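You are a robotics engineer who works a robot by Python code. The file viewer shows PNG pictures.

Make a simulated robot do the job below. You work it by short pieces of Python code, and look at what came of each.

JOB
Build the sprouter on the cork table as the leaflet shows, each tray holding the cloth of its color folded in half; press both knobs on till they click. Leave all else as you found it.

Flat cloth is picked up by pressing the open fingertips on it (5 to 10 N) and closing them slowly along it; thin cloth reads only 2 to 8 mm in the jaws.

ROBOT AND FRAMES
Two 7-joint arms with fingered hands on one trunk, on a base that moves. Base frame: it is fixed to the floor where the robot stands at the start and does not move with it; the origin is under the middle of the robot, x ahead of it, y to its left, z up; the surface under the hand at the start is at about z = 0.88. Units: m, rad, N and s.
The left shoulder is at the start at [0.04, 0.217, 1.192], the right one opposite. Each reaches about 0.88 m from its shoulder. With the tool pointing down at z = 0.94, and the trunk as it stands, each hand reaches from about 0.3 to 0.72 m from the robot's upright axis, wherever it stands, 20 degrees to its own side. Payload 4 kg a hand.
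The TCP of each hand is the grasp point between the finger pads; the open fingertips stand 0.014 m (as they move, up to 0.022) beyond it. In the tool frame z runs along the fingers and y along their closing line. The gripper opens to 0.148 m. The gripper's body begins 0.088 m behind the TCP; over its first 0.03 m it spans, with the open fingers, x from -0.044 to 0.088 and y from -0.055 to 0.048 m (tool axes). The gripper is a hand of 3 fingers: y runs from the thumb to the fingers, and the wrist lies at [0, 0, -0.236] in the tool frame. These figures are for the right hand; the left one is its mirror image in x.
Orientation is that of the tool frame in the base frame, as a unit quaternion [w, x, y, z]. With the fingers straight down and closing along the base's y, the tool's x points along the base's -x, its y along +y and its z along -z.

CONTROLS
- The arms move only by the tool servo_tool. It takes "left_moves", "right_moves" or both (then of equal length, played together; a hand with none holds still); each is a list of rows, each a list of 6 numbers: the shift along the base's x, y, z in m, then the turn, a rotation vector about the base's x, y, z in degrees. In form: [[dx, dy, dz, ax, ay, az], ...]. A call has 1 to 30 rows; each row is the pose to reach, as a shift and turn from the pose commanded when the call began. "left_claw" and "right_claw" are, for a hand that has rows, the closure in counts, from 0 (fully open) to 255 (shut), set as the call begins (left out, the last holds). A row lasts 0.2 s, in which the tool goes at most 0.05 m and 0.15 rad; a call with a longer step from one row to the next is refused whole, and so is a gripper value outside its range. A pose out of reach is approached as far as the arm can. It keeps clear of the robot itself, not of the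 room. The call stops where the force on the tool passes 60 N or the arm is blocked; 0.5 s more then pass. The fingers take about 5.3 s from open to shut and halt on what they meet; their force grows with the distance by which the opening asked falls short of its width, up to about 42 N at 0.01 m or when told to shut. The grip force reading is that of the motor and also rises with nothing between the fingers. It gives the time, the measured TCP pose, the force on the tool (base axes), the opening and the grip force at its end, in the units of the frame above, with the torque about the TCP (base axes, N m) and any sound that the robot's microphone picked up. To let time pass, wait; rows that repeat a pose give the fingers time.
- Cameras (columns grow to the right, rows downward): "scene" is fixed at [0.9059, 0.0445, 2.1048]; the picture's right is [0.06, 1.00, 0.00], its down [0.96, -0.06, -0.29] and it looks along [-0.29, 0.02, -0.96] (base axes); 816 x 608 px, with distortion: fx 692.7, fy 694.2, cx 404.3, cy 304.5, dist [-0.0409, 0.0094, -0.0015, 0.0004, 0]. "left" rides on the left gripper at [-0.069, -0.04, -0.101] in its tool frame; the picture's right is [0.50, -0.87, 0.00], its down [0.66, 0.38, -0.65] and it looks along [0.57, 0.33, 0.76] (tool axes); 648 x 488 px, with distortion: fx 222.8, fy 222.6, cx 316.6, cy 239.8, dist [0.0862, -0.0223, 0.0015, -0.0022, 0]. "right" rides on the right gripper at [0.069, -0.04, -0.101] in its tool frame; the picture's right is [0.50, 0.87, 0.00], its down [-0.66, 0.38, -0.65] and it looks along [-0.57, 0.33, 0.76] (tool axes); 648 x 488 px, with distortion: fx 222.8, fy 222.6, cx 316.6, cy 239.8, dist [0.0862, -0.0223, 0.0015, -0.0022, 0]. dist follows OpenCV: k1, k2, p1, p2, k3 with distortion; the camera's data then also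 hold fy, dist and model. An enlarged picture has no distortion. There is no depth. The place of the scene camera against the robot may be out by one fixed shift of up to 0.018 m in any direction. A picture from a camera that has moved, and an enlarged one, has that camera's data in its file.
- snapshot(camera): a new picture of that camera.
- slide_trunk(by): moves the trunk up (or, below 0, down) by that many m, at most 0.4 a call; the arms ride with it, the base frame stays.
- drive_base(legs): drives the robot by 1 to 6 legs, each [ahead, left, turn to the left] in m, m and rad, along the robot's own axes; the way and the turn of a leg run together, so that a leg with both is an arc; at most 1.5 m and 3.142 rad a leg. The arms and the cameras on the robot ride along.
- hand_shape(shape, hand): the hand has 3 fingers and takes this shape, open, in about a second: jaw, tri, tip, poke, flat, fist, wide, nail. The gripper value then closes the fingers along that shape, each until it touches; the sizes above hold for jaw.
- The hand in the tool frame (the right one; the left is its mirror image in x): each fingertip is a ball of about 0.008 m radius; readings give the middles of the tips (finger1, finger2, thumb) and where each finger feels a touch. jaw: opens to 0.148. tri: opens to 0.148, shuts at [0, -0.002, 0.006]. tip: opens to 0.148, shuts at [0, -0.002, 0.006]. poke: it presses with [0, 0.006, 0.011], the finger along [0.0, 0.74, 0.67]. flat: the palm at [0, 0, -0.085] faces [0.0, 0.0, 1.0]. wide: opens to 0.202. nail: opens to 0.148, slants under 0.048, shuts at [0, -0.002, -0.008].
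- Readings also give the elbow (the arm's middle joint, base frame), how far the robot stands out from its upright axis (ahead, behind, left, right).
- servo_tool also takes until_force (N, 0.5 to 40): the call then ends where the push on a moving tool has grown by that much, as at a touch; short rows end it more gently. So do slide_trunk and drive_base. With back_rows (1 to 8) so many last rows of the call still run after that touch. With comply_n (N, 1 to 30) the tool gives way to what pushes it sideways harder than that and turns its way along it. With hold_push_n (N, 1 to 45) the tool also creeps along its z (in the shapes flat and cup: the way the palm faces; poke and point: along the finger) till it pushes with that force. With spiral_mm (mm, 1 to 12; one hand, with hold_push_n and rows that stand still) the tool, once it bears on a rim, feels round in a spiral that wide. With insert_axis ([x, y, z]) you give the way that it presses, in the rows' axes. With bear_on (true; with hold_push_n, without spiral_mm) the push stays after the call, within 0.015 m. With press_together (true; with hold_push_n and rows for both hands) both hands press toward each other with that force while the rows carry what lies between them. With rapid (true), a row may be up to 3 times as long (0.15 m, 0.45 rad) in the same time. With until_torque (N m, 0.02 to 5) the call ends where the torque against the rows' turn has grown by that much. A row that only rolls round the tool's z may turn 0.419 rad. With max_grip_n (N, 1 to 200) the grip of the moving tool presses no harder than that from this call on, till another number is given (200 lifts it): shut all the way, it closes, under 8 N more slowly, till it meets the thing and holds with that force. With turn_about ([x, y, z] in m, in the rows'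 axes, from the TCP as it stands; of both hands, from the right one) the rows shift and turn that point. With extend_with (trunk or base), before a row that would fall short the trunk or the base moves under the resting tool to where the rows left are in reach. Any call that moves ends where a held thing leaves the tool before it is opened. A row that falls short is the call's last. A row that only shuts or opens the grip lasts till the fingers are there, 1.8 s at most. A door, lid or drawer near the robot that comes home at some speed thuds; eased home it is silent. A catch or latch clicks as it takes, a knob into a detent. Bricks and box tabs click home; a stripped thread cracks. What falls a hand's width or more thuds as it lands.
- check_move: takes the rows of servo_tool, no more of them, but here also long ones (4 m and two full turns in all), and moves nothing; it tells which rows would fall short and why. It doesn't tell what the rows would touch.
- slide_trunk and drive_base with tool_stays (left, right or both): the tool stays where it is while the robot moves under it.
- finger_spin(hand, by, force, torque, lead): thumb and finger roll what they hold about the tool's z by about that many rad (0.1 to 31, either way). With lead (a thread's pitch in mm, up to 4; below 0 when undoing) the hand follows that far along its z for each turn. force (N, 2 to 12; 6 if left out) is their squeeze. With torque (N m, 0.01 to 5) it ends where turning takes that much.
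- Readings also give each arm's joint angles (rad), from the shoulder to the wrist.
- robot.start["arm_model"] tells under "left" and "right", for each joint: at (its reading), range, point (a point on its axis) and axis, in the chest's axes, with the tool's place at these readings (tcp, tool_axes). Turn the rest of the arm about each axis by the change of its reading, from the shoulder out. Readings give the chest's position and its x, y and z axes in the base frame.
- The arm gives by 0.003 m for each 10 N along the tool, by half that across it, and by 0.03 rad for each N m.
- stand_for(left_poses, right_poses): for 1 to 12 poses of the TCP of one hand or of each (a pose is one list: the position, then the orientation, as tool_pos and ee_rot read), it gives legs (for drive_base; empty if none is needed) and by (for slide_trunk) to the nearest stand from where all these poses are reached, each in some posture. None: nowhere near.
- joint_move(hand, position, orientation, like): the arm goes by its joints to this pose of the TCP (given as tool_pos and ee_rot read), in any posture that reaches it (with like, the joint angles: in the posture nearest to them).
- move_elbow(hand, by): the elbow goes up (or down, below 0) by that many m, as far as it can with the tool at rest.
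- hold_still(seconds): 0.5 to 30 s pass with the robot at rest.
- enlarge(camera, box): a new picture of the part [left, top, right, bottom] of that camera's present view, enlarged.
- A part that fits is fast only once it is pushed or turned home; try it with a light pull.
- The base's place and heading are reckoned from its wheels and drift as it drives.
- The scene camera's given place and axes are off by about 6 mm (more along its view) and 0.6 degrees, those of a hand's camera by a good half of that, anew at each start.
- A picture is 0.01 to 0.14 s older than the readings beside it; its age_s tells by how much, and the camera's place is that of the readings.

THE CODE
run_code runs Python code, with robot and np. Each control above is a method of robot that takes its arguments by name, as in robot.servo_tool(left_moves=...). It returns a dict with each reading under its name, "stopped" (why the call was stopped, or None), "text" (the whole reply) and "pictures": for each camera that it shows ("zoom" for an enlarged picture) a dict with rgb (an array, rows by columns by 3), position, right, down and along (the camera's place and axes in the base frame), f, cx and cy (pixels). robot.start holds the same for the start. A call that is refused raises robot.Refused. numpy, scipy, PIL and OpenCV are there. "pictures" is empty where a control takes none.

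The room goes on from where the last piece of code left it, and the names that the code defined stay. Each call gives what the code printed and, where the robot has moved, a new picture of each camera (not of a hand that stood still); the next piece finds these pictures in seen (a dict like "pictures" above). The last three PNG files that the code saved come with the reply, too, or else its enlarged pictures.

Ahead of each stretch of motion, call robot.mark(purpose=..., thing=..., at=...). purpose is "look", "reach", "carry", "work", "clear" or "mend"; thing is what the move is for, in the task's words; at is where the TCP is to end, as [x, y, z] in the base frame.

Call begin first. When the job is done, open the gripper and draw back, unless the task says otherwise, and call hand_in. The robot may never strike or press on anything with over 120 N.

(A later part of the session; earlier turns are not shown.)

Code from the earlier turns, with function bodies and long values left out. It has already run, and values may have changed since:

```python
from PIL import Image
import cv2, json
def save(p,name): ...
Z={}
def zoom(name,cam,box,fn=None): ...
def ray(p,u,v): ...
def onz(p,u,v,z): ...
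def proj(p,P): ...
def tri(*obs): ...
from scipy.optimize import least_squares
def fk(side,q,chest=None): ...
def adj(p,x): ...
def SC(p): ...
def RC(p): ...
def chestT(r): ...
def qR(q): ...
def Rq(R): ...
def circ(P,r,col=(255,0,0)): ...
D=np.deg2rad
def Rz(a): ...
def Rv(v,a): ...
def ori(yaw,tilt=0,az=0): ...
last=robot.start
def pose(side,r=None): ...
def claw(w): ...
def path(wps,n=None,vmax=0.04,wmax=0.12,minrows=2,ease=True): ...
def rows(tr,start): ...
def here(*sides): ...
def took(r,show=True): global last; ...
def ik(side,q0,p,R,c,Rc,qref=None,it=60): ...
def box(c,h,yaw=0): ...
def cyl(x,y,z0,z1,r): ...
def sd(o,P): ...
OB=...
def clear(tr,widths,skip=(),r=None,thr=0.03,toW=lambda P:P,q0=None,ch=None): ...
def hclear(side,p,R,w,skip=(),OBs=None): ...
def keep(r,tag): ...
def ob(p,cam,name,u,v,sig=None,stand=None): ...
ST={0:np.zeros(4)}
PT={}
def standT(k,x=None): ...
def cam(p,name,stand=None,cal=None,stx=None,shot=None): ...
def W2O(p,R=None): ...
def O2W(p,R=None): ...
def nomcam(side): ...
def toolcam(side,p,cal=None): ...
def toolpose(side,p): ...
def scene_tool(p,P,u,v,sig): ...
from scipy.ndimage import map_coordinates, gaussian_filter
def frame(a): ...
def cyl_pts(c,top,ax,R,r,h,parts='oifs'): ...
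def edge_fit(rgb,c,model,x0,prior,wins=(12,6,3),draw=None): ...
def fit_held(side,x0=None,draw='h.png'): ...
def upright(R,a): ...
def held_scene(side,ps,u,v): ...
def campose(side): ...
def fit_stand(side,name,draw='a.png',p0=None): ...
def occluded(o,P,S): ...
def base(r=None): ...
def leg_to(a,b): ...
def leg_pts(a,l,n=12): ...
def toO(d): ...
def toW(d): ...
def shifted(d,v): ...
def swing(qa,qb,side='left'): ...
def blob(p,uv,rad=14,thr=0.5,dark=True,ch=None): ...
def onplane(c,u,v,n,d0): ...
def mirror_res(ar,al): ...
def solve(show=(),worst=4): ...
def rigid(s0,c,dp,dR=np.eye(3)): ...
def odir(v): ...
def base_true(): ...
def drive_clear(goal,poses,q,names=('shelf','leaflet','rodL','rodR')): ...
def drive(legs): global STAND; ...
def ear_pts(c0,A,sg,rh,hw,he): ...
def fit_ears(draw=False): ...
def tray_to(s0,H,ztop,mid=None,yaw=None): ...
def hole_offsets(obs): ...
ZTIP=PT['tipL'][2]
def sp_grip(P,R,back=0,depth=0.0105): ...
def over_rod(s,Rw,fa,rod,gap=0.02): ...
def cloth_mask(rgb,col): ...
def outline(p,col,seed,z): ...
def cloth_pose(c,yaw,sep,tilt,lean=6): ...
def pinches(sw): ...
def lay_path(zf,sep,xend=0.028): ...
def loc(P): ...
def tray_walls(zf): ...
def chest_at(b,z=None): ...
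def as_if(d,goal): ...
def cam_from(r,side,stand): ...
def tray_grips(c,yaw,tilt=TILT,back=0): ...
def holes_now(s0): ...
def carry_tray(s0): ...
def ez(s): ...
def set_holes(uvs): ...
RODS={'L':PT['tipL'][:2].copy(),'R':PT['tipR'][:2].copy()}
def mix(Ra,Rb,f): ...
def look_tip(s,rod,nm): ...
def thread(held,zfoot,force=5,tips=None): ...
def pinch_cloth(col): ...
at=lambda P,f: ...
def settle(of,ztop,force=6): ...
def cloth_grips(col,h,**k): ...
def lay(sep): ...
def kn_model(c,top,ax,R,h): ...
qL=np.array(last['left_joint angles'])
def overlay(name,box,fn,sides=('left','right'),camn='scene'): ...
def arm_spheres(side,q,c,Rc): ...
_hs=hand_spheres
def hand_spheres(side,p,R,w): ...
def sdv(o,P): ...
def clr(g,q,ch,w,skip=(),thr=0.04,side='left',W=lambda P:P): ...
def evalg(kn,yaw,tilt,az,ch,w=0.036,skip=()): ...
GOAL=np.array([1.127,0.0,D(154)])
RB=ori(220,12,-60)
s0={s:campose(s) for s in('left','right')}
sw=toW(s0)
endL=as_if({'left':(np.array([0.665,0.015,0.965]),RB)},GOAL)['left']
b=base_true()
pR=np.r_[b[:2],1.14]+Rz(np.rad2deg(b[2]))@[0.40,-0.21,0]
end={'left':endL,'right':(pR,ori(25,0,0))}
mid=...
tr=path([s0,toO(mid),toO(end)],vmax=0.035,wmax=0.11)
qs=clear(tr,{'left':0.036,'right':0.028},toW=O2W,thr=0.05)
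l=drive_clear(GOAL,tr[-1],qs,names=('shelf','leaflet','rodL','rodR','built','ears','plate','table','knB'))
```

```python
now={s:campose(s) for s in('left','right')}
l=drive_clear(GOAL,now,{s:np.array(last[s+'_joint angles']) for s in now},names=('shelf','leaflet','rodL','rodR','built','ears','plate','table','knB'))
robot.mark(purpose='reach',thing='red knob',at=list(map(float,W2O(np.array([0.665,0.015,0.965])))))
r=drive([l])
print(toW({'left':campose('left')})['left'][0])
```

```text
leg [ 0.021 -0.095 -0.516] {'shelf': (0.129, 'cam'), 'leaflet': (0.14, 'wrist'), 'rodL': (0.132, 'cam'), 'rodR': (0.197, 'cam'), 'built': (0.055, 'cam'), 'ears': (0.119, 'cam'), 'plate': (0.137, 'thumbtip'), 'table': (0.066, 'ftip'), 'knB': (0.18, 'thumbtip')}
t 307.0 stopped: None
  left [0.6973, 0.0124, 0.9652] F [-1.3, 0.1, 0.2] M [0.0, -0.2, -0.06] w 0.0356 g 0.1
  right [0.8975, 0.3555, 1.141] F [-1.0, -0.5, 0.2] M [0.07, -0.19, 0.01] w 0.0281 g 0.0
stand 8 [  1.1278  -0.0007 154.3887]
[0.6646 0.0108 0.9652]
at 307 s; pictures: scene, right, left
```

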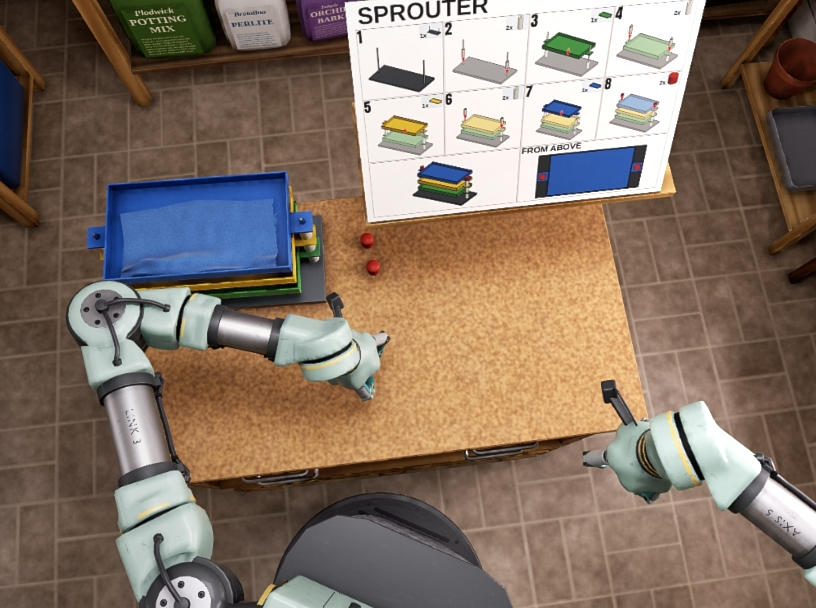

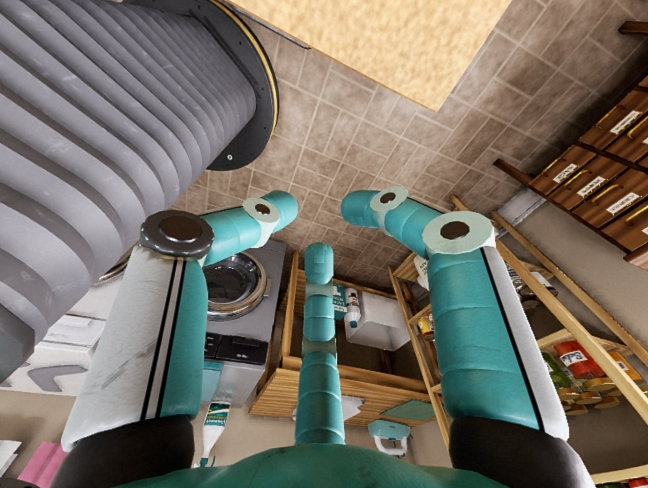

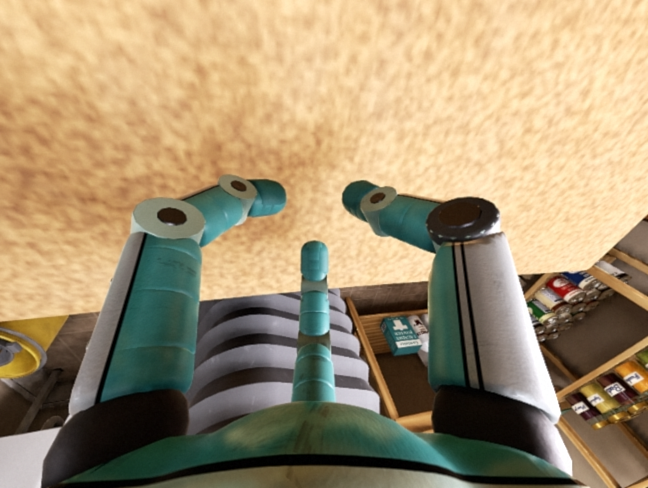

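```python
def clear2(tr,w,side='left',skip=(),thr=0.035,q0=None):
    ch=chestT(last); q=np.array(last[side+'_joint angles'] if q0 is None else q0); best={}; em=0
    for i,x in enumerate(tr):
        q,e=ik(side,q,*x[side],*ch); em=max(em,e)
        for k,v in clr(x[side],q,ch,w,skip,thr,side,O2W).items():
            if v[0]<best.get(k,(9,))[0]: best[k]=(*v,i)
    print(' n',len(tr),'ik',round(em,4),q.round(2),best); return q
OB['table']=box([0.563,0.033,0.4405],[0.25,0.46,0.4405],3.6)
s0={'left':campose('left')}
for tilt,az in((12,-60),(10,-60),(10,-70),(11,-65)):
    Rg=ori(220,tilt,az); g=sp_grip(np.r_[PT['knB'][:2],0.902],Rg,depth=0.0063); u=np.array([np.cos(D(10)),np.sin(D(10)),0])
    pre={'left':(g[0]+0.05*u+[0,0,0.010],Rg)}; m={'left':(g[0]+0.11*u+[0,-0.015,0.03],Rg)}
    print(tilt,az); q=clear2(path([s0,toO(m),toO(pre)],vmax=0.03),0.05)
    clear2(path([toO(pre),toO({'left':(g[0]+[0,0,0.005],Rg)})],vmax=0.01),0.05,q0=q)
    clear2([toO({'left':g})],0.026,q0=q)
```

```text
12 -60
 n 8 ik 0.0002 [ 1.37  0.72 -1.66  1.55 -2.16  1.35  0.06] {'table': (0.012, 'ftip', 7), 'shelf': (0.018, 'wrist', 6), 'leaflet': (0.033, 'wrist', 6), 'knB': (0.024, 'ftip', 7)}
 n 8 ik 0.0002 [ 1.36  0.67 -1.65  1.31 -2.06  1.32 -0.14] {'shelf': (0.017, 'wrist', 2), 'leaflet': (0.033, 'wrist', 0), 'table': (0.007, 'ftip', 6), 'knB': (0.008, 'ftip', 4), 'ears': (0.018, 'fk', 6), 'spacerL': (0.024, 'fk', 7), 'rodL': (0.03, 'fk', 7), 'knA': (0.028, 'ftip', 7), 'built': (0.034, 'forearm', 6)}
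 n 1 ik 0.0002 [ 1.36  0.67 -1.65  1.3  -2.06  1.31 -0.13] {'shelf': (0.025, 'wrist', 0), 'table': (0.003, 'ftip', 0), 'knA': (0.028, 'thumbtip', 0), 'knB': (0.001, 'thumbtip', 0), 'built': (0.03, 'forearm', 0), 'spacerL': (0.031, 'fk', 0), 'ears': (0.024, 'palm', 0)}
10 -60
 n 8 ik 0.0002 [ 1.38  0.7  -1.68  1.52 -2.14  1.38  0.04] {'shelf': (0.012, 'wrist', 5), 'table': (0.013, 'ftip', 7), 'leaflet': (0.025, 'wrist', 6), 'knB': (0.024, 'ftip', 7)}
 n 8 ik 0.0002 [ 1.38  0.65 -1.66  1.28 -2.05  1.36 -0.16] {'shelf': (0.012, 'wrist', 0), 'leaflet': (0.025, 'wrist', 0), 'table': (0.008, 'ftip', 5), 'knB': (0.008, 'ftip', 4), 'ears': (0.019, 'fk', 6), 'spacerL': (0.025, 'fk', 7), 'rodL': (0.031, 'fk', 7), 'knA': (0.028, 'thumbtip', 7)}
 n 1 ik 0.0 [ 1.37  0.65 -1.67  1.27 -2.05  1.35 -0.16] {'shelf': (0.019, 'wrist', 0), 'table': (0.004, 'ftip', 0), 'knA': (0.028, 'thumbtip', 0), 'knB': (0.001, 'thumbtip', 0), 'built': (0.034, 'forearm', 0), 'spacerL': (0.033, 'fk', 0), 'ears': (0.027, 'fk', 0)}
10 -70
 n 8 ik 0.0002 [ 1.38  0.7  -1.67  1.49 -2.1   1.38  0.  ] {'shelf': (0.012, 'wrist', 5), 'table': (0.012, 'ftip', 7), 'leaflet': (0.028, 'wrist', 5), 'knB': (0.024, 'ftip', 7)}
 n 8 ik 0.0002 [ 1.37  0.65 -1.66  1.24 -2.01  1.36 -0.21] {'shelf': (0.011, 'wrist', 1), 'leaflet': (0.027, 'wrist', 2), 'table': (0.007, 'ftip', 6), 'knB': (0.008, 'ftip', 4), 'ears': (0.018, 'fk', 7), 'spacerL': (0.024, 'fk', 7), 'rodL': (0.03, 'fk', 7), 'knA': (0.028, 'thumbtip', 7)}
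 n 1 ik 0.0 [ 1.36  0.64 -1.66  1.24 -2.01  1.35 -0.21] {'shelf': (0.021, 'wrist', 0), 'table': (0.003, 'ftip', 0), 'knA': (0.028, 'thumbtip', 0), 'knB': (0.001, 'ftip', 0), 'built': (0.033, 'forearm', 0), 'spacerL': (0.032, 'fk', 0), 'ears': (0.026, 'palm', 0)}
11 -65
 n 8 ik 0.0002 [ 1.37  0.71 -1.67  1.52 -2.13  1.36  0.03] {'shelf': (0.016, 'wrist', 5), 'table': (0.012, 'ftip', 7), 'leaflet': (0.031, 'wrist', 6), 'knB': (0.024, 'ftip', 7)}
 n 8 ik 0.0002 [ 1.37  0.66 -1.65  1.28 -2.04  1.34 -0.17] {'shelf': (0.014, 'wrist', 2), 'leaflet': (0.03, 'wrist', 2), 'table': (0.007, 'ftip', 6), 'knB': (0.008, 'ftip', 4), 'ears': (0.018, 'fk', 6), 'spacerL': (0.024, 'fk', 7), 'rodL': (0.03, 'fk', 7), 'knA': (0.028, 'thumbtip', 7)}
 n 1 ik 0.0 [ 1.36  0.66 -1.65  1.27 -2.03  1.33 -0.17] {'shelf': (0.023, 'wrist', 0), 'table': (0.003, 'ftip', 0), 'knA': (0.028, 'thumbtip', 0), 'knB': (0.001, 'thumbtip', 0), 'built': (0.031, 'forearm', 0), 'spacerL': (0.032, 'fk', 0), 'ears': (0.025, 'palm', 0)}
at 307 s; pictures: none, as the robot has not moved
```

```python
RgB=ori(220,12,-60); g=sp_grip(np.r_[PT['knB'][:2],0.902],RgB,depth=0.0063); u=np.array([np.cos(D(10)),np.sin(D(10)),0])
pre={'left':(g[0]+0.058*u+[0,-0.003,0.016],ori(220,17,-50))}; m={'left':(g[0]+0.12*u+[0,-0.022,0.036],ori(220,16,-52))}
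tr=path([s0,toO(m),toO(pre)],vmax=0.028); clear2(tr,0.05)
t_=robot.check_move(**rows(tr,s0))['text']; print(t_.split('\n')[0])
robot.mark(purpose='reach',thing='red knob (front one)',at=list(map(float,W2O(g[0]))))
if t_.startswith('every row'): r=took(robot.servo_tool(**rows(tr,s0),left_claw=claw(0.05),until_force=8))
p=robot.snapshot(camera='left')['pictures']['left']; c=cam(p,'left')
for k in('knA','knB','pl_fL','pl_nL'): print(k,proj(c,PT[k]))
overlay('b1',[230,170,430,370],'b1.png',('left',))
```

```text
n 8 ik 0.0002 [ 1.35  0.78 -1.66  1.69 -2.28  1.29  0.21] {'table': (0.018, 'ftip', 7), 'shelf': (0.032, 'wrist', 7), 'knB': (0.031, 'ftip', 7)}
every row is in reach
t 314.1 stopped: None
  left [0.559, 0.0492, 0.917] F [-0.7, 0.0, 1.0] M [-0.02, -0.15, -0.03] w 0.0491 g 0.2
  right [0.8985, 0.3581, 1.1404] F [-0.2, -1.1, -0.4] M [0.19, -0.04, 0.01] w 0.0281 g 0.1
  | left joints allow a turn about the tool's z of: [3.491, -3.316]
knA [ 300.753  -115.7046]
knB [306.7609  96.7588]
pl_fL [106.5926 203.8733]
pl_nL [18375.1122 37553.0497]
left wrist [ 0.5731 -0.009   1.1449] j6 axis [-0.6641 -0.5212  0.536 ] forearm [-0.2709  0.9363 -0.2235] 0.27937813045827403
at 314 s; pictures: scene, left, b1.png
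```

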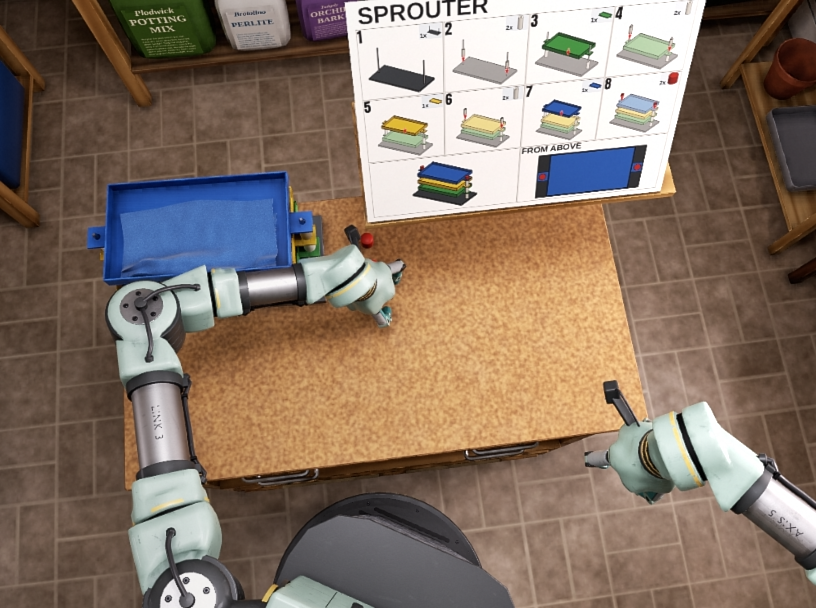

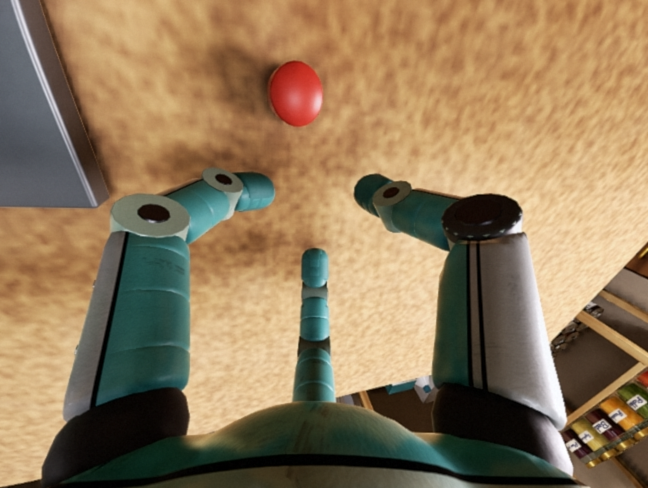

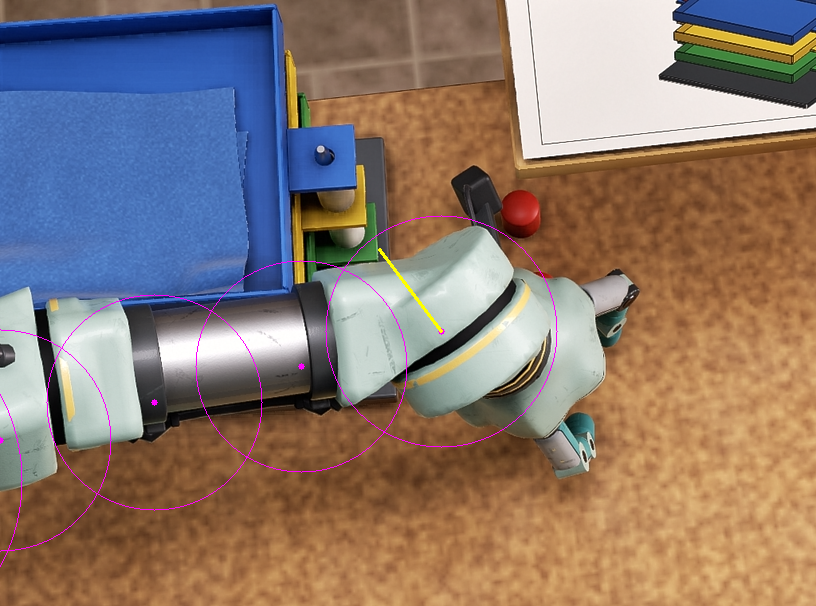

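```python
KR,KH=0.012,0.021
def fit_knob(side,name,uv=None,draw='a.png',half=55):
    p=robot.snapshot(camera=side)['pictures'][side]; P0=np.r_[PT[name][:2],0.9017] if uv is None else None
    if uv is None: uv=proj(cam(p,side),P0)
    b=[int(uv[0]-half),max(0,int(uv[1]-half)),int(uv[0]+half),max(0,int(uv[1]-half))+2*half]
    z=robot.enlarge(camera=side,box=b)['pictures']['zoom']; c=cam(z,side)
    a=z['rgb'].astype(float); m=(a[...,0]>2.0*a[...,1])&(a[...,0]>60); vv,uu=np.nonzero(m); P0=onz(c,uu.mean(),vv.mean(),0.9017); best=None
    for d in([0,0],[0.003,0],[-0.003,0],[0,0.003],[0,-0.003]):
        x,q=edge_fit(z['rgb'],c,lambda x:cyl_pts(c,x[:3],np.array([0,0,-1.]),KR,0.004,KH,'o'),P0+[*d,0],lambda x:[(x[2]-0.9017)/0.003],wins=(25,12,5,3))
        if best is None or q[1]>best[1][1]: best=(x,q)
    x,q=edge_fit(z['rgb'],c,lambda x:cyl_pts(c,x[:3],np.array([0,0,-1.]),KR,0.004,KH,'o'),best[0],lambda x:[(x[2]-0.9017)/0.003],wins=(3,),draw=draw)
    print(name,'seen at',x,q,'expected',PT[name]); return x,z
xB,zB=fit_knob('left','knB',(296,93))
zc=zoom('b2','left',[70,170,130,230],'b2.png'); print(proj(cam(zc,'left'),PT['pl_fL']))
print(last['left_joint angles'],O2W(np.array(last['left_elbow'])))
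```

```text
knB seen at [0.4675 0.0307 0.9013] (0.26, 0.9) expected [0.467  0.0351 0.9013]
[369.3986 276.012 ]
[1.347, 0.78, -1.644, 1.705, -2.3, 1.314, 0.211] [ 0.6494 -0.272   1.208 ]
at 314 s; pictures: a.png, b2.png
```

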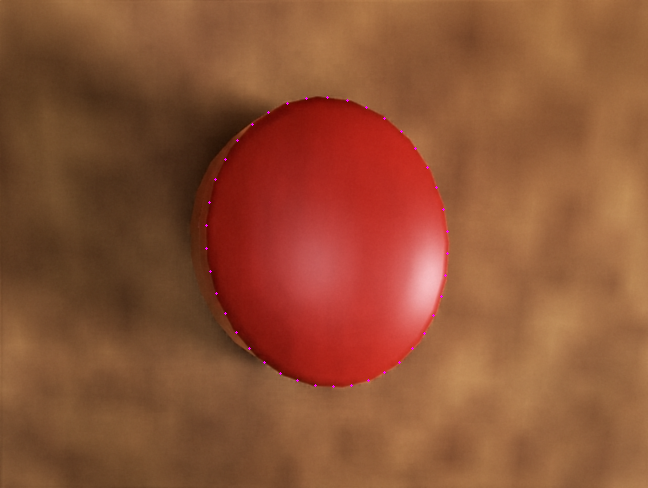

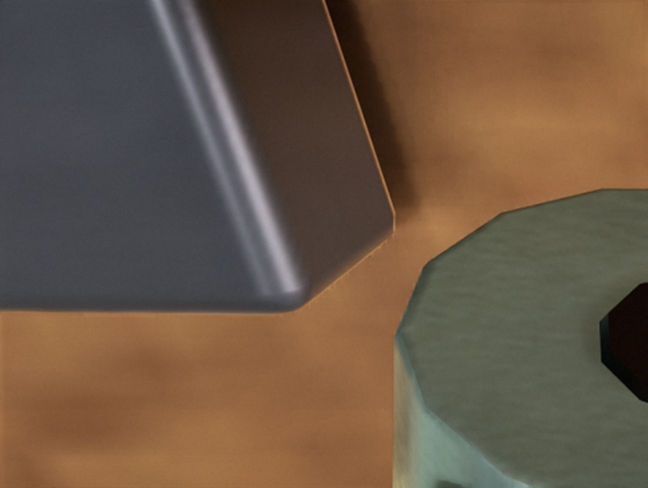

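```python
c=cam(Z['b2'],'left'); print('corner',onz(c,304,310,0.8962),PT['pl_fL'])
p=robot.snapshot(camera='left')['pictures']['left']
z1=zoom('b3','left',[0,170,110,240],'b3.png'); c=cam(z1,'left'); a=z1['rgb'].astype(float); d=gaussian_filter(a[...,0]-a[...,2],1.5)
E=[]
for u_ in range(20,480,20):
    col=d[:,u_]; v=np.argmax(np.gradient(col)); E.append(onz(c,u_,v,0.8955))
E=np.array(E); k=np.polyfit(E[:,1],E[:,0],1); print('front edge slope deg',np.rad2deg(-k[0]),'y range',E[:,1].min(),E[:,1].max(),'res',np.std(E[:,0]-np.polyval(k,E[:,1])))
dd=PT['pl_fR']-PT['pl_fL']; print('expected',np.rad2deg(np.arctan2(dd[0],-dd[1])), ST[8], ST[7])
```

```text
corner [ 0.5292 -0.0577  0.8962] [ 0.5268 -0.054   0.8962]
front edge slope deg 1.6588115332028728 y range -0.08953259911002087 -0.06494071110391575 res 2.6152126511640397e-05
expected 1.30402191717532 [-0.0329  0.0133  0.0316  0.    ] [-0.0299  0.0133  0.0316  0.0001]
at 314 s; pictures: b3.png
```

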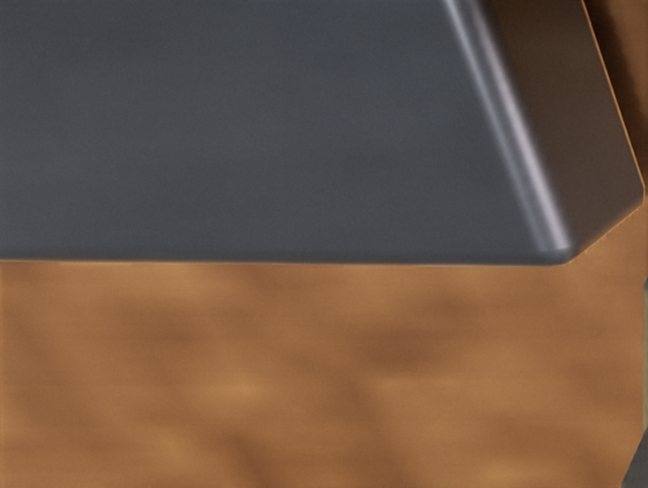

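```python
oB=W2O(xB)
ST[8]=ST[8]+np.array([0,0,-D(0.35),0]); e=PT['knB']+[0.0004,-0.0002,0]-O2W(oB); print(e); ST[8]=ST[8]+np.r_[e[:2],0,0]; xB=O2W(oB); print(xB,base_true())
print('corner',onz(cam(Z['b2'],'left'),304,310,0.8962),PT['pl_fL'])
s0={'left':campose('left')}
g=sp_grip(np.r_[xB[:2],0.9017],RgB,depth=0.0058)
w1={'left':(g[0]+0.028*u+[0,0,0.007],ori(220,14,-56))}; w2={'left':(g[0]+[0,0,0.003],RgB)}
tr=path([s0,toO(w1),toO(w2)],vmax=0.012,wmax=0.05); clear2(tr,0.049)
t_=robot.check_move(**rows(tr,s0))['text']; print(t_.split('\n')[0])
```

```text
[-0.0003  0.0002 -0.    ]
[0.4674 0.0349 0.9013] [ 1.1275 -0.0003  2.6885]
corner [ 0.5285 -0.0539  0.8962] [ 0.5268 -0.054   0.8962]
 n 8 ik 0.0001 [ 1.35  0.69 -1.64  1.32 -2.07  1.32 -0.14] {'shelf': (0.022, 'wrist', 4), 'table': (0.005, 'ftip', 6), 'knB': (0.008, 'ftip', 4), 'ears': (0.018, 'fk', 6), 'built': (0.032, 'forearm', 6), 'spacerL': (0.024, 'fk', 7), 'rodL': (0.03, 'fk', 7), 'knA': (0.028, 'thumbtip', 7)}
every row is in reach
at 314 s; pictures: scene
```

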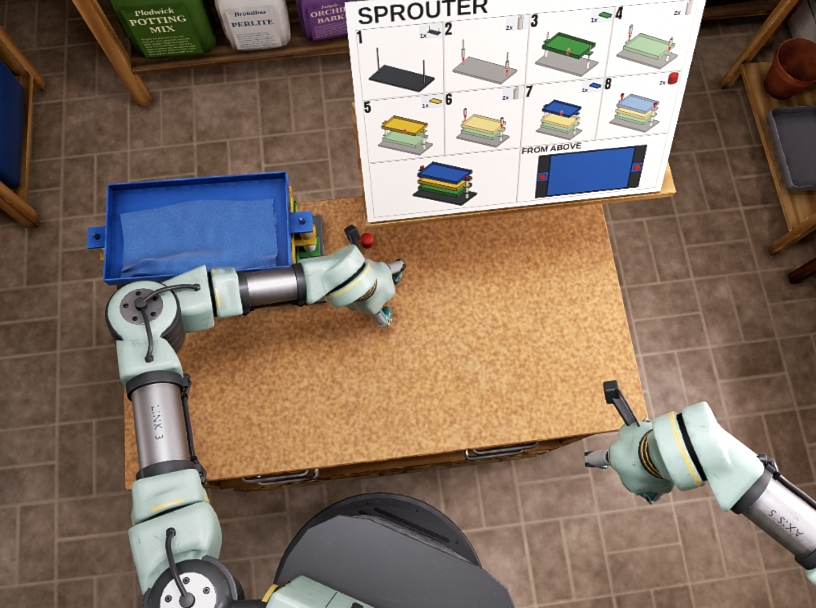

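```python
robot.mark(purpose='reach',thing='red knob (front one)',at=list(map(float,W2O(g[0]))))
r=took(robot.servo_tool(**rows(tr,s0)))
s1={'left':campose('left')}; print('at',O2W(s1['left'][0])-g[0])
p=robot.enlarge(camera='left',box=[235,140,395,300])['pictures']['zoom']; c=cam(p,'left')
x,q=edge_fit(p['rgb'],c,lambda x:cyl_pts(c,x[:3],np.array([0,0,-1.]),KR,0.004,KH,'ofs'),xB,lambda x:[(x[2]-0.9017)/0.003],wins=(12,5,3),draw='a.png'); print(x,q)
overlay('b1',[200,150,420,370],'b1.png',('left',))
```

```text
t 316.2 stopped: None
  left [0.5012, 0.0369, 0.9051] F [-0.8, -0.2, 1.1] M [0.03, -0.14, -0.04] w 0.0491 g 0.0
  right [0.8985, 0.358, 1.1405] F [-0.4, -1.0, -0.6] M [0.16, -0.07, 0.0] w 0.0281 g 0.1
  | left joints allow a turn about the tool's z of: [2.967, -3.491]
at [-0.0003 -0.0006  0.0037]
[0.4684 0.0349 0.9011] (0.3, 0.9)
left wrist [ 0.4954 -0.0104  1.1386] j6 axis [-0.5391 -0.7205  0.4363] forearm [-0.5195  0.8194 -0.2422] 0.27938577149819754
at 316 s; pictures: scene, left, a.png, b1.png
```

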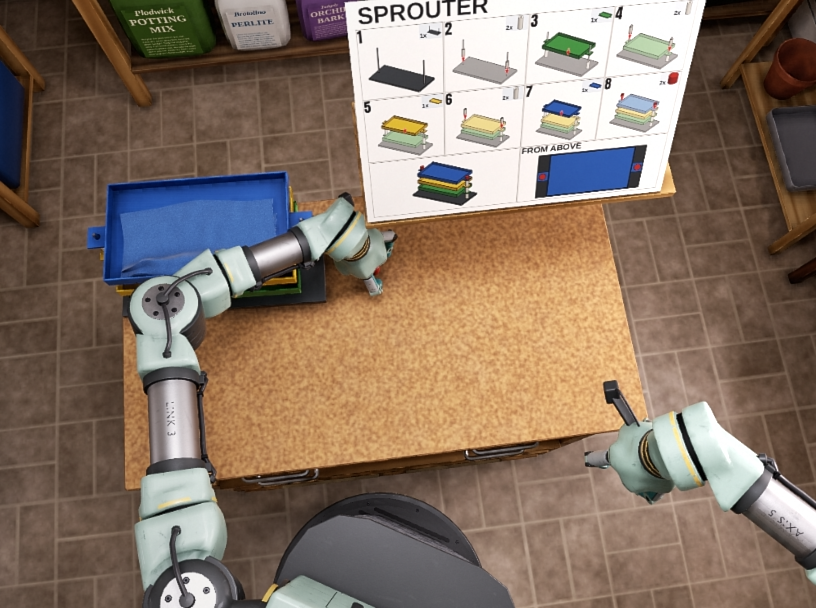

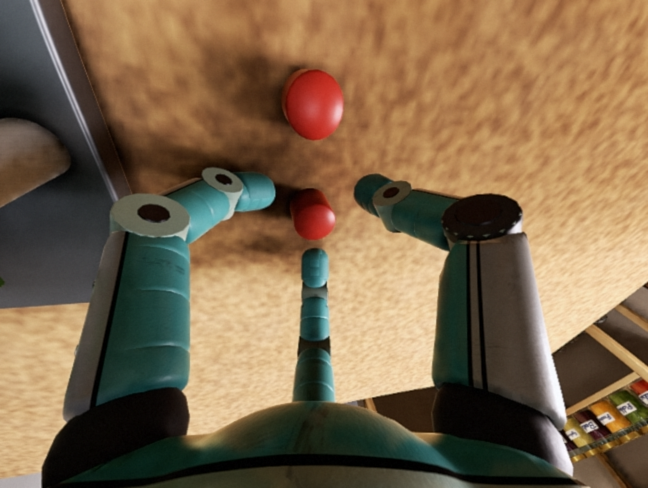

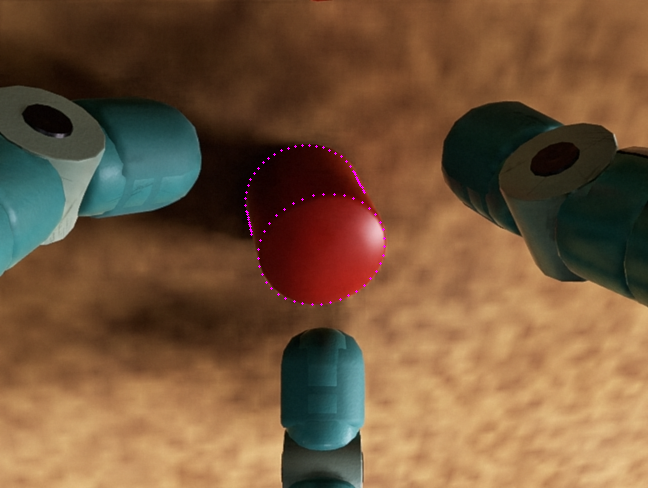

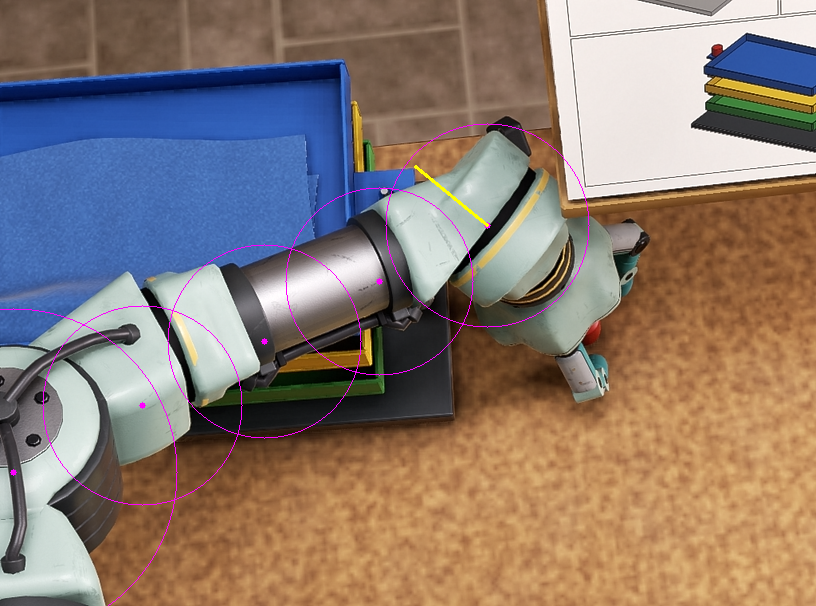

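```python
xB=x.copy()
xA,zA=fit_knob('left','knA',(313,104),draw='b.png')
g=sp_grip(np.r_[xB[:2],0.9015],RgB,depth=0.0058)
s0={'left':campose('left')}; tr=path([s0,toO({'left':g})],n=3,ease=False); tr=tr+[tr[-1]]*4
r=took(robot.servo_tool(**rows(tr,s0),left_claw=255,max_grip_n=14)); print(r['left_fingertips'],r.get('left_touch'))
def fit_heldk(side='left',x0=None,draw='h.png'):
    p=robot.enlarge(camera=side,box=[255,155,375,275])['pictures']['zoom']; c=toolcam(side,p); best=None
    mod=lambda x:cyl_pts(c,x[:3],np.array([x[3],x[4],1.]),KR,0.004,KH,'ofs')
    for dx in([0,0],[-x0[3],-x0[4]],[0.1,0],[-0.1,0],[0,0.1],[0,-0.1]):
        xi=x0+np.r_[-0.005*np.array(dx),0,dx]
        x,q=edge_fit(p['rgb'],c,mod,xi,lambda x:(x[3:5]-x0[3:5])/0.3,wins=(16,8,5,3))
        if best is None or (q[1],-q[0])>(best[1][1],-best[1][0]): best=(x,q)
    x,q=edge_fit(p['rgb'],c,mod,best[0],lambda x:(x[3:5]-x0[3:5])/0.3,wins=(3,),draw=draw)
    a=np.r_[x[3:5],1];a/=np.linalg.norm(a); T,R=toolpose(side,p)
    print('held',x,q,'axis in room',O2W(T,R)[1]@a,'foot',O2W(T+R@(x[:3]+KH*a))); return x,(x[:3]+KH*a,a)
T,R=toW({'left':campose('left')})['left']; a=R.T@[0,0,-1]; x0=np.r_[R.T@(np.r_[xB[:2],0.9015]-T),a[:2]/a[2]]; print(x0)
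HK,FK=fit_heldk('left',x0)
```

```text
knA seen at [0.4132 0.0258 0.9017] (0.32, 0.9) expected [0.4128 0.0261 0.9016]
t 317.8 stopped: None
  left [0.5026, 0.0375, 0.9006] F [-0.9, -0.3, 1.0] M [0.03, -0.18, -0.03] w 0.02 g 14.2
  right [0.8983, 0.3581, 1.1404] F [-0.1, -1.3, -0.3] M [0.21, -0.02, -0.01] w 0.0281 g 0.0
  | left_mean force: [-0.66, -0.26, 1.16]
  | left_touch: [[-0.0099, 0.0059, 0.0062], [0.0104, 0.0063, 0.0063], [-0.0002, -0.0116, 0.0041]]
  | right_mean force: [-0.35, -1.08, -0.37]
  | left joints allow a turn about the tool's z of: [2.967, -3.491]
[[-0.015, 0.0093, 0.0059], [0.0153, 0.0086, 0.006], [-0.0007, -0.0172, 0.0043]] [[-0.0099, 0.0059, 0.0062], [0.0104, 0.0063, 0.0063], [-0.0002, -0.0116, 0.0041]]
[ 0.0002 -0.0014 -0.0006 -0.0375  0.2108]
held [ 0.0012 -0.0011 -0.0012 -0.0566  0.136 ] (0.59, 0.9) axis in room [-0.0612  0.0433 -0.9972] foot [0.4682 0.0361 0.8811]
at 318 s; pictures: scene, left, b.png, h.png
```

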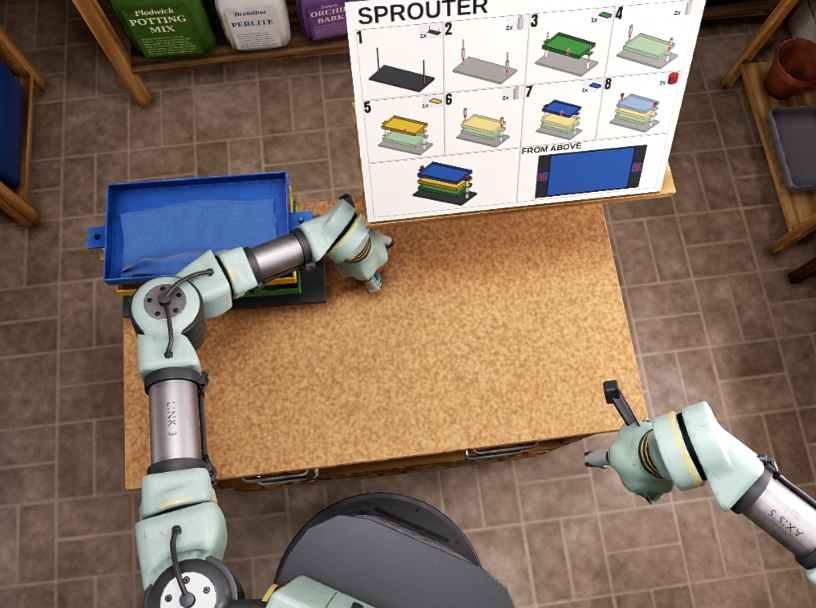

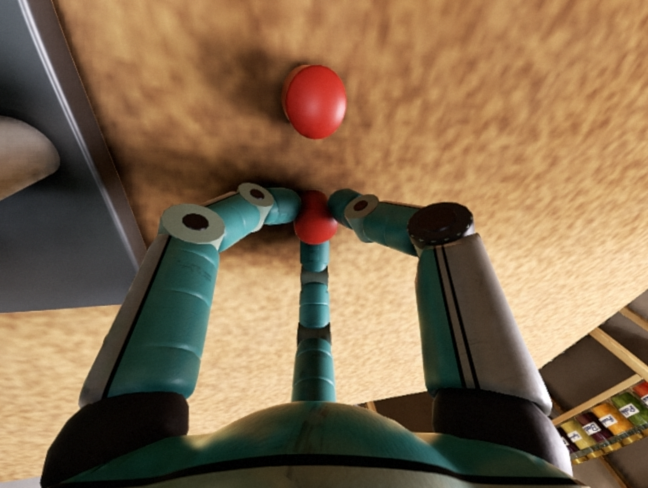

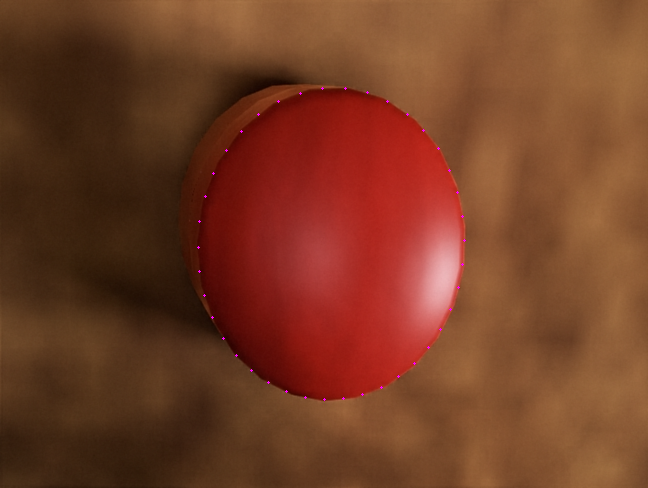

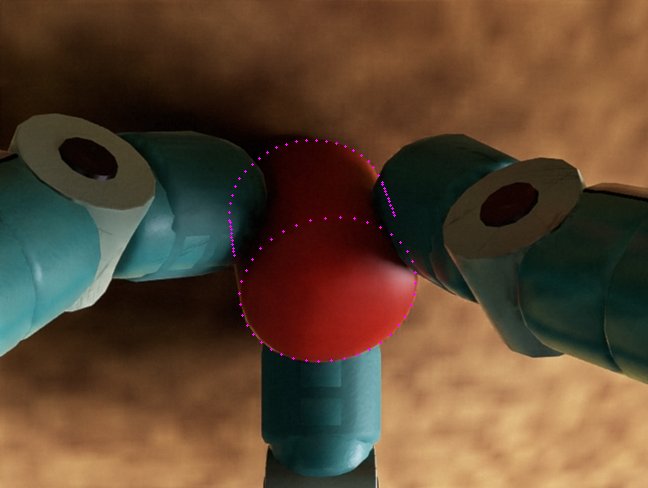

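```python
s0={'left':campose('left')}; T,R=toW(s0)['left']
hov=over_rod('left',Rz(20)@R,FK,'R',gap=0.026)
W=[(T+[0.004,0,0.005],R),(T+[0.05,0.004,0.012],ori(220,15,-55)),(np.array([0.61,0.015,0.955]),ori(224,15,-50)),(np.array([0.645,-0.09,1.06]),ori(230,13,-45)),(np.array([0.585,-0.26,1.135]),ori(236,10,-42)),(hov[0]+[0.03,0.025,0.012],hov[1]),hov]
tr0=path([s0]+[toO({'left':w}) for w in W[:2]],vmax=0.014,wmax=0.06,ease=False)
tr=path([s0]+[toO({'left':w}) for w in W],vmax=0.034,wmax=0.1)
clear2(tr,0.022,skip=('knB',),thr=0.04)
print(np.round([O2W(x['left'][0]) for x in tr[:6]],3).tolist())
t_=robot.check_move(**rows(tr,s0))['text']; print(t_.split('\n')[0])
```

```text
n 24 ik 0.0 [ 1.84  1.35 -1.63  1.04 -2.21  2.05 -1.05] {'shelf': (0.022, 'wrist', 0), 'leaflet': (0.038, 'wrist', 0), 'table': (0.009, 'ftip', 0), 'knA': (0.034, 'thumbtip', 0), 'built': (0.029, 'ftip', 23), 'spacerL': (0.034, 'fk', 0), 'ears': (0.025, 'palm', 0), 'rodR': (0.033, 'ftip', 23)}
[[0.474, 0.034, 0.906], [0.497, 0.036, 0.91], [0.53, 0.038, 0.915], [0.563, 0.033, 0.926], [0.593, 0.024, 0.941], [0.612, 0.013, 0.957]]
every row is in reach
at 318 s; pictures: scene
```

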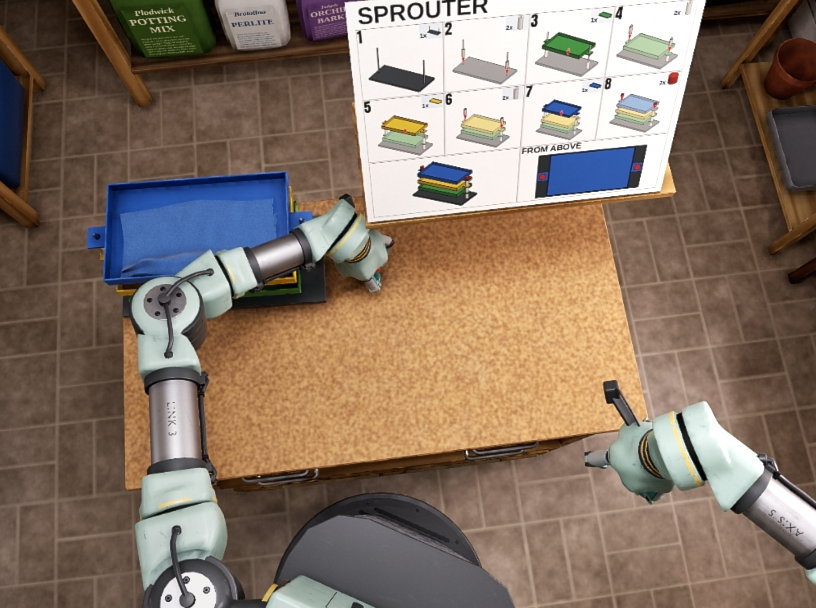

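```python
tr=[toO({'left':(T+[0,0,0.0035],R)})]+tr
robot.mark(purpose='carry',thing='red knob to the rod',at=list(map(float,W2O(hov[0]))))
r=took(robot.servo_tool(**rows(tr,s0))); print(r['left_fingertips'],r.get('left_touch'))
HK,FK=fit_heldk('left',HK)
zt=look_tip('left','R','b2')
```

```text
t 323.5 stopped: None
  left [0.474, -0.4045, 1.1191] F [-1.0, 0.1, 0.4] M [-0.01, -0.17, -0.02] w 0.02 g 13.8
  right [0.8984, 0.357, 1.1407] F [-0.6, -1.6, -0.5] M [0.27, -0.13, 0.01] w 0.0281 g 0.1
  | left_touch: [[-0.0118, 0.0055, 0.0053], [0.0099, 0.0048, 0.0057], [0.0001, -0.0116, 0.0048]]
  | left joints allow a turn about the tool's z of: [1.92, -4.189]
[[-0.0147, 0.008, 0.0058], [0.0146, 0.0075, 0.0056], [-0.0007, -0.0172, 0.0043]] [[-0.0118, 0.0055, 0.0053], [0.0099, 0.0048, 0.0057], [0.0001, -0.0116, 0.0048]]
held [ 0.0011 -0.0018 -0.0015 -0.0805  0.1629] (0.25, 0.89) axis in room [ 0.0137 -0.0342 -0.9993] foot [ 0.4512 -0.4076  1.0998]
left tip expected at [324.0296 245.7822]
at 323 s; pictures: scene, left, h.png, b2.png
```

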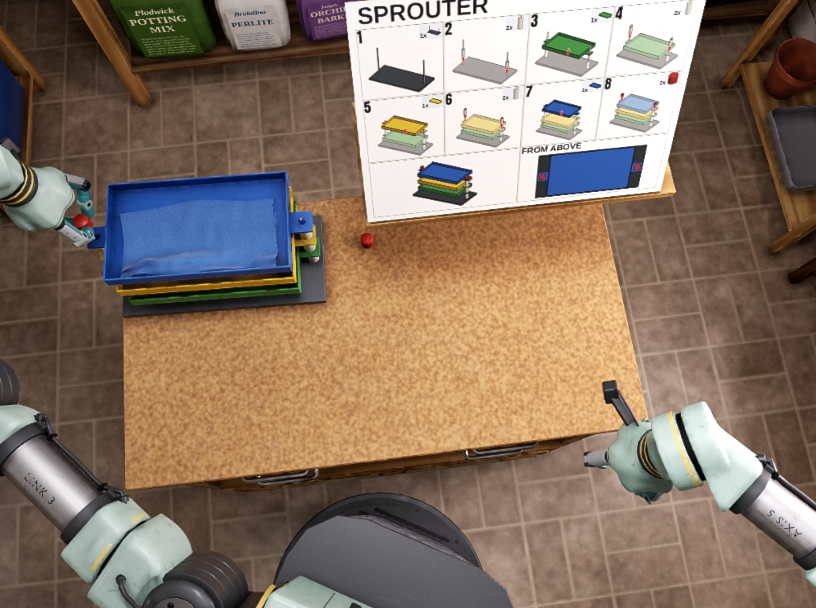

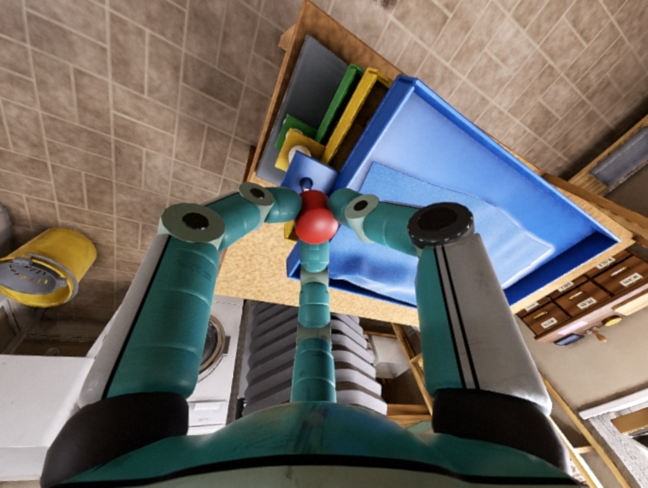

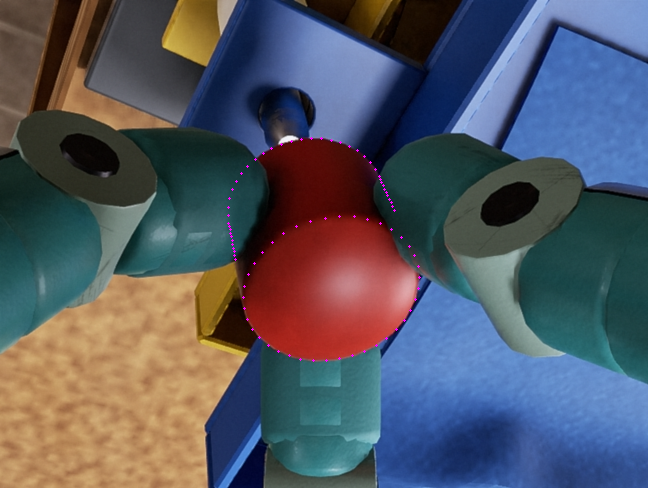

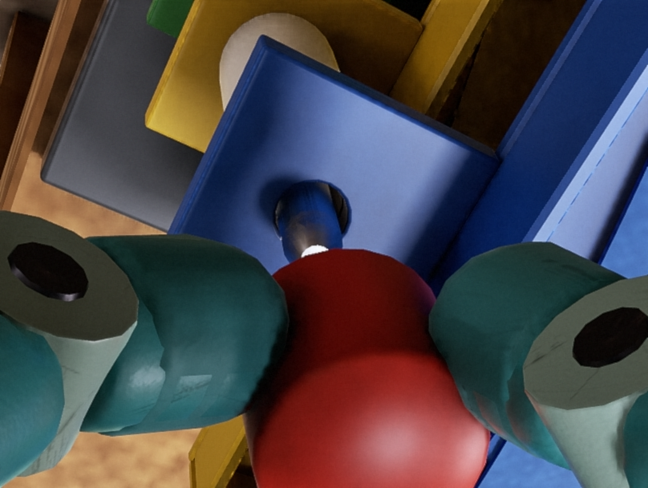

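```python
z=zoom('b2','left',[293,172,323,202],'b2.png'); c=cam(z,'left')
P=np.r_[RODS['R'],ZTIP]; print(proj(c,P))
zs=zoom('b1','scene',[62,205,112,255],'b1.png'); cs=cam(zs,'scene'); print('scene tip exp',proj(cs,P))
T,R=toW({'left':campose('left')})['left']; top=T+R@HK[:3]; ax=R@FK[1]
im=zs['rgb'].copy()
for q_ in proj(cs,cyl_pts(cs,top,ax,KR,0.004,KH,'ofs')[0]): cv2.circle(im,(int(round(q_[0])),int(round(q_[1]))),1,(255,255,0),-1)
cv2.circle(im,tuple(int(round(a)) for a in proj(cs,P)),2,(255,0,255),-1); Image.fromarray(im).save('b1.png')
```

```text
[325.4976 272.3356]
scene tip exp [491.2078 354.192 ]
at 323 s; pictures: b2.png, b1.png
```

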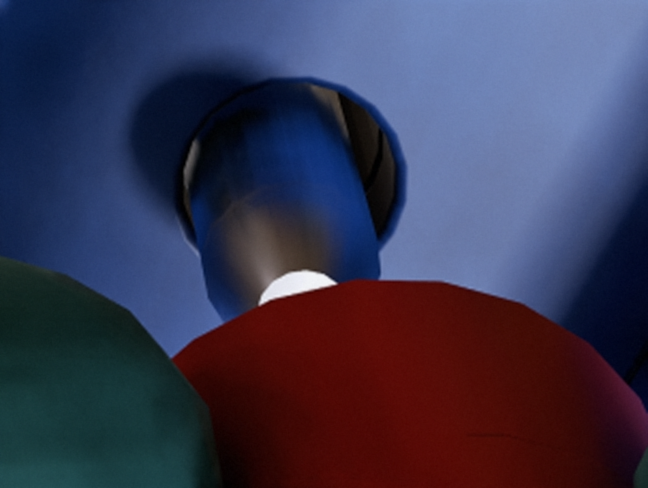

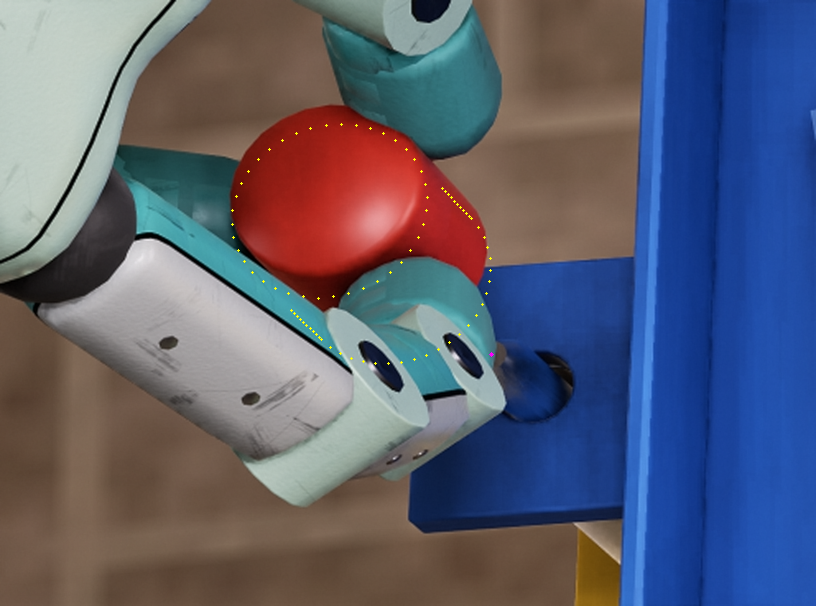

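```python
z=Z['b2']; c=cam(z,'left'); a=z['rgb'].astype(float); m=(a.min(2)>190).astype(np.uint8); vv,uu=np.nonzero(m)
pts_=np.array([(u_,vv[uu==u_].min()-0.5) for u_ in range(uu.min()+2,uu.max()-1,3)]); Pw=np.array([onz(c,a_,b_,1.0743) for a_,b_ in pts_])
so=least_squares(lambda x:np.linalg.norm(Pw[:,:2]-x,axis=1)-0.002,RODS['R']+[0.002,0]); tipR=np.r_[so.x,1.0743]; print('hand cam tip',tipR,np.abs(so.fun).max(),'offset',tipR[:2]-RODS['R'])
x,q=edge_fit(Z['b1']['rgb'],cs,lambda x:cyl_pts(cs,np.r_[x[:2],top[2]],ax,KR,0.004,KH,'o'),top[:2]+[-0.0024,0],lambda x:[0],wins=(8,4),draw='a.png'); print('scene: knob top offset',x-top[:2],q)
```

```text
hand cam tip [ 0.4534 -0.4062  1.0743] 2.376889607253862e-05 offset [ 0.002  -0.0001]
scene: knob top offset [-0.0027 -0.0005] (1.63, 0.5)
at 323 s; pictures: a.png
```

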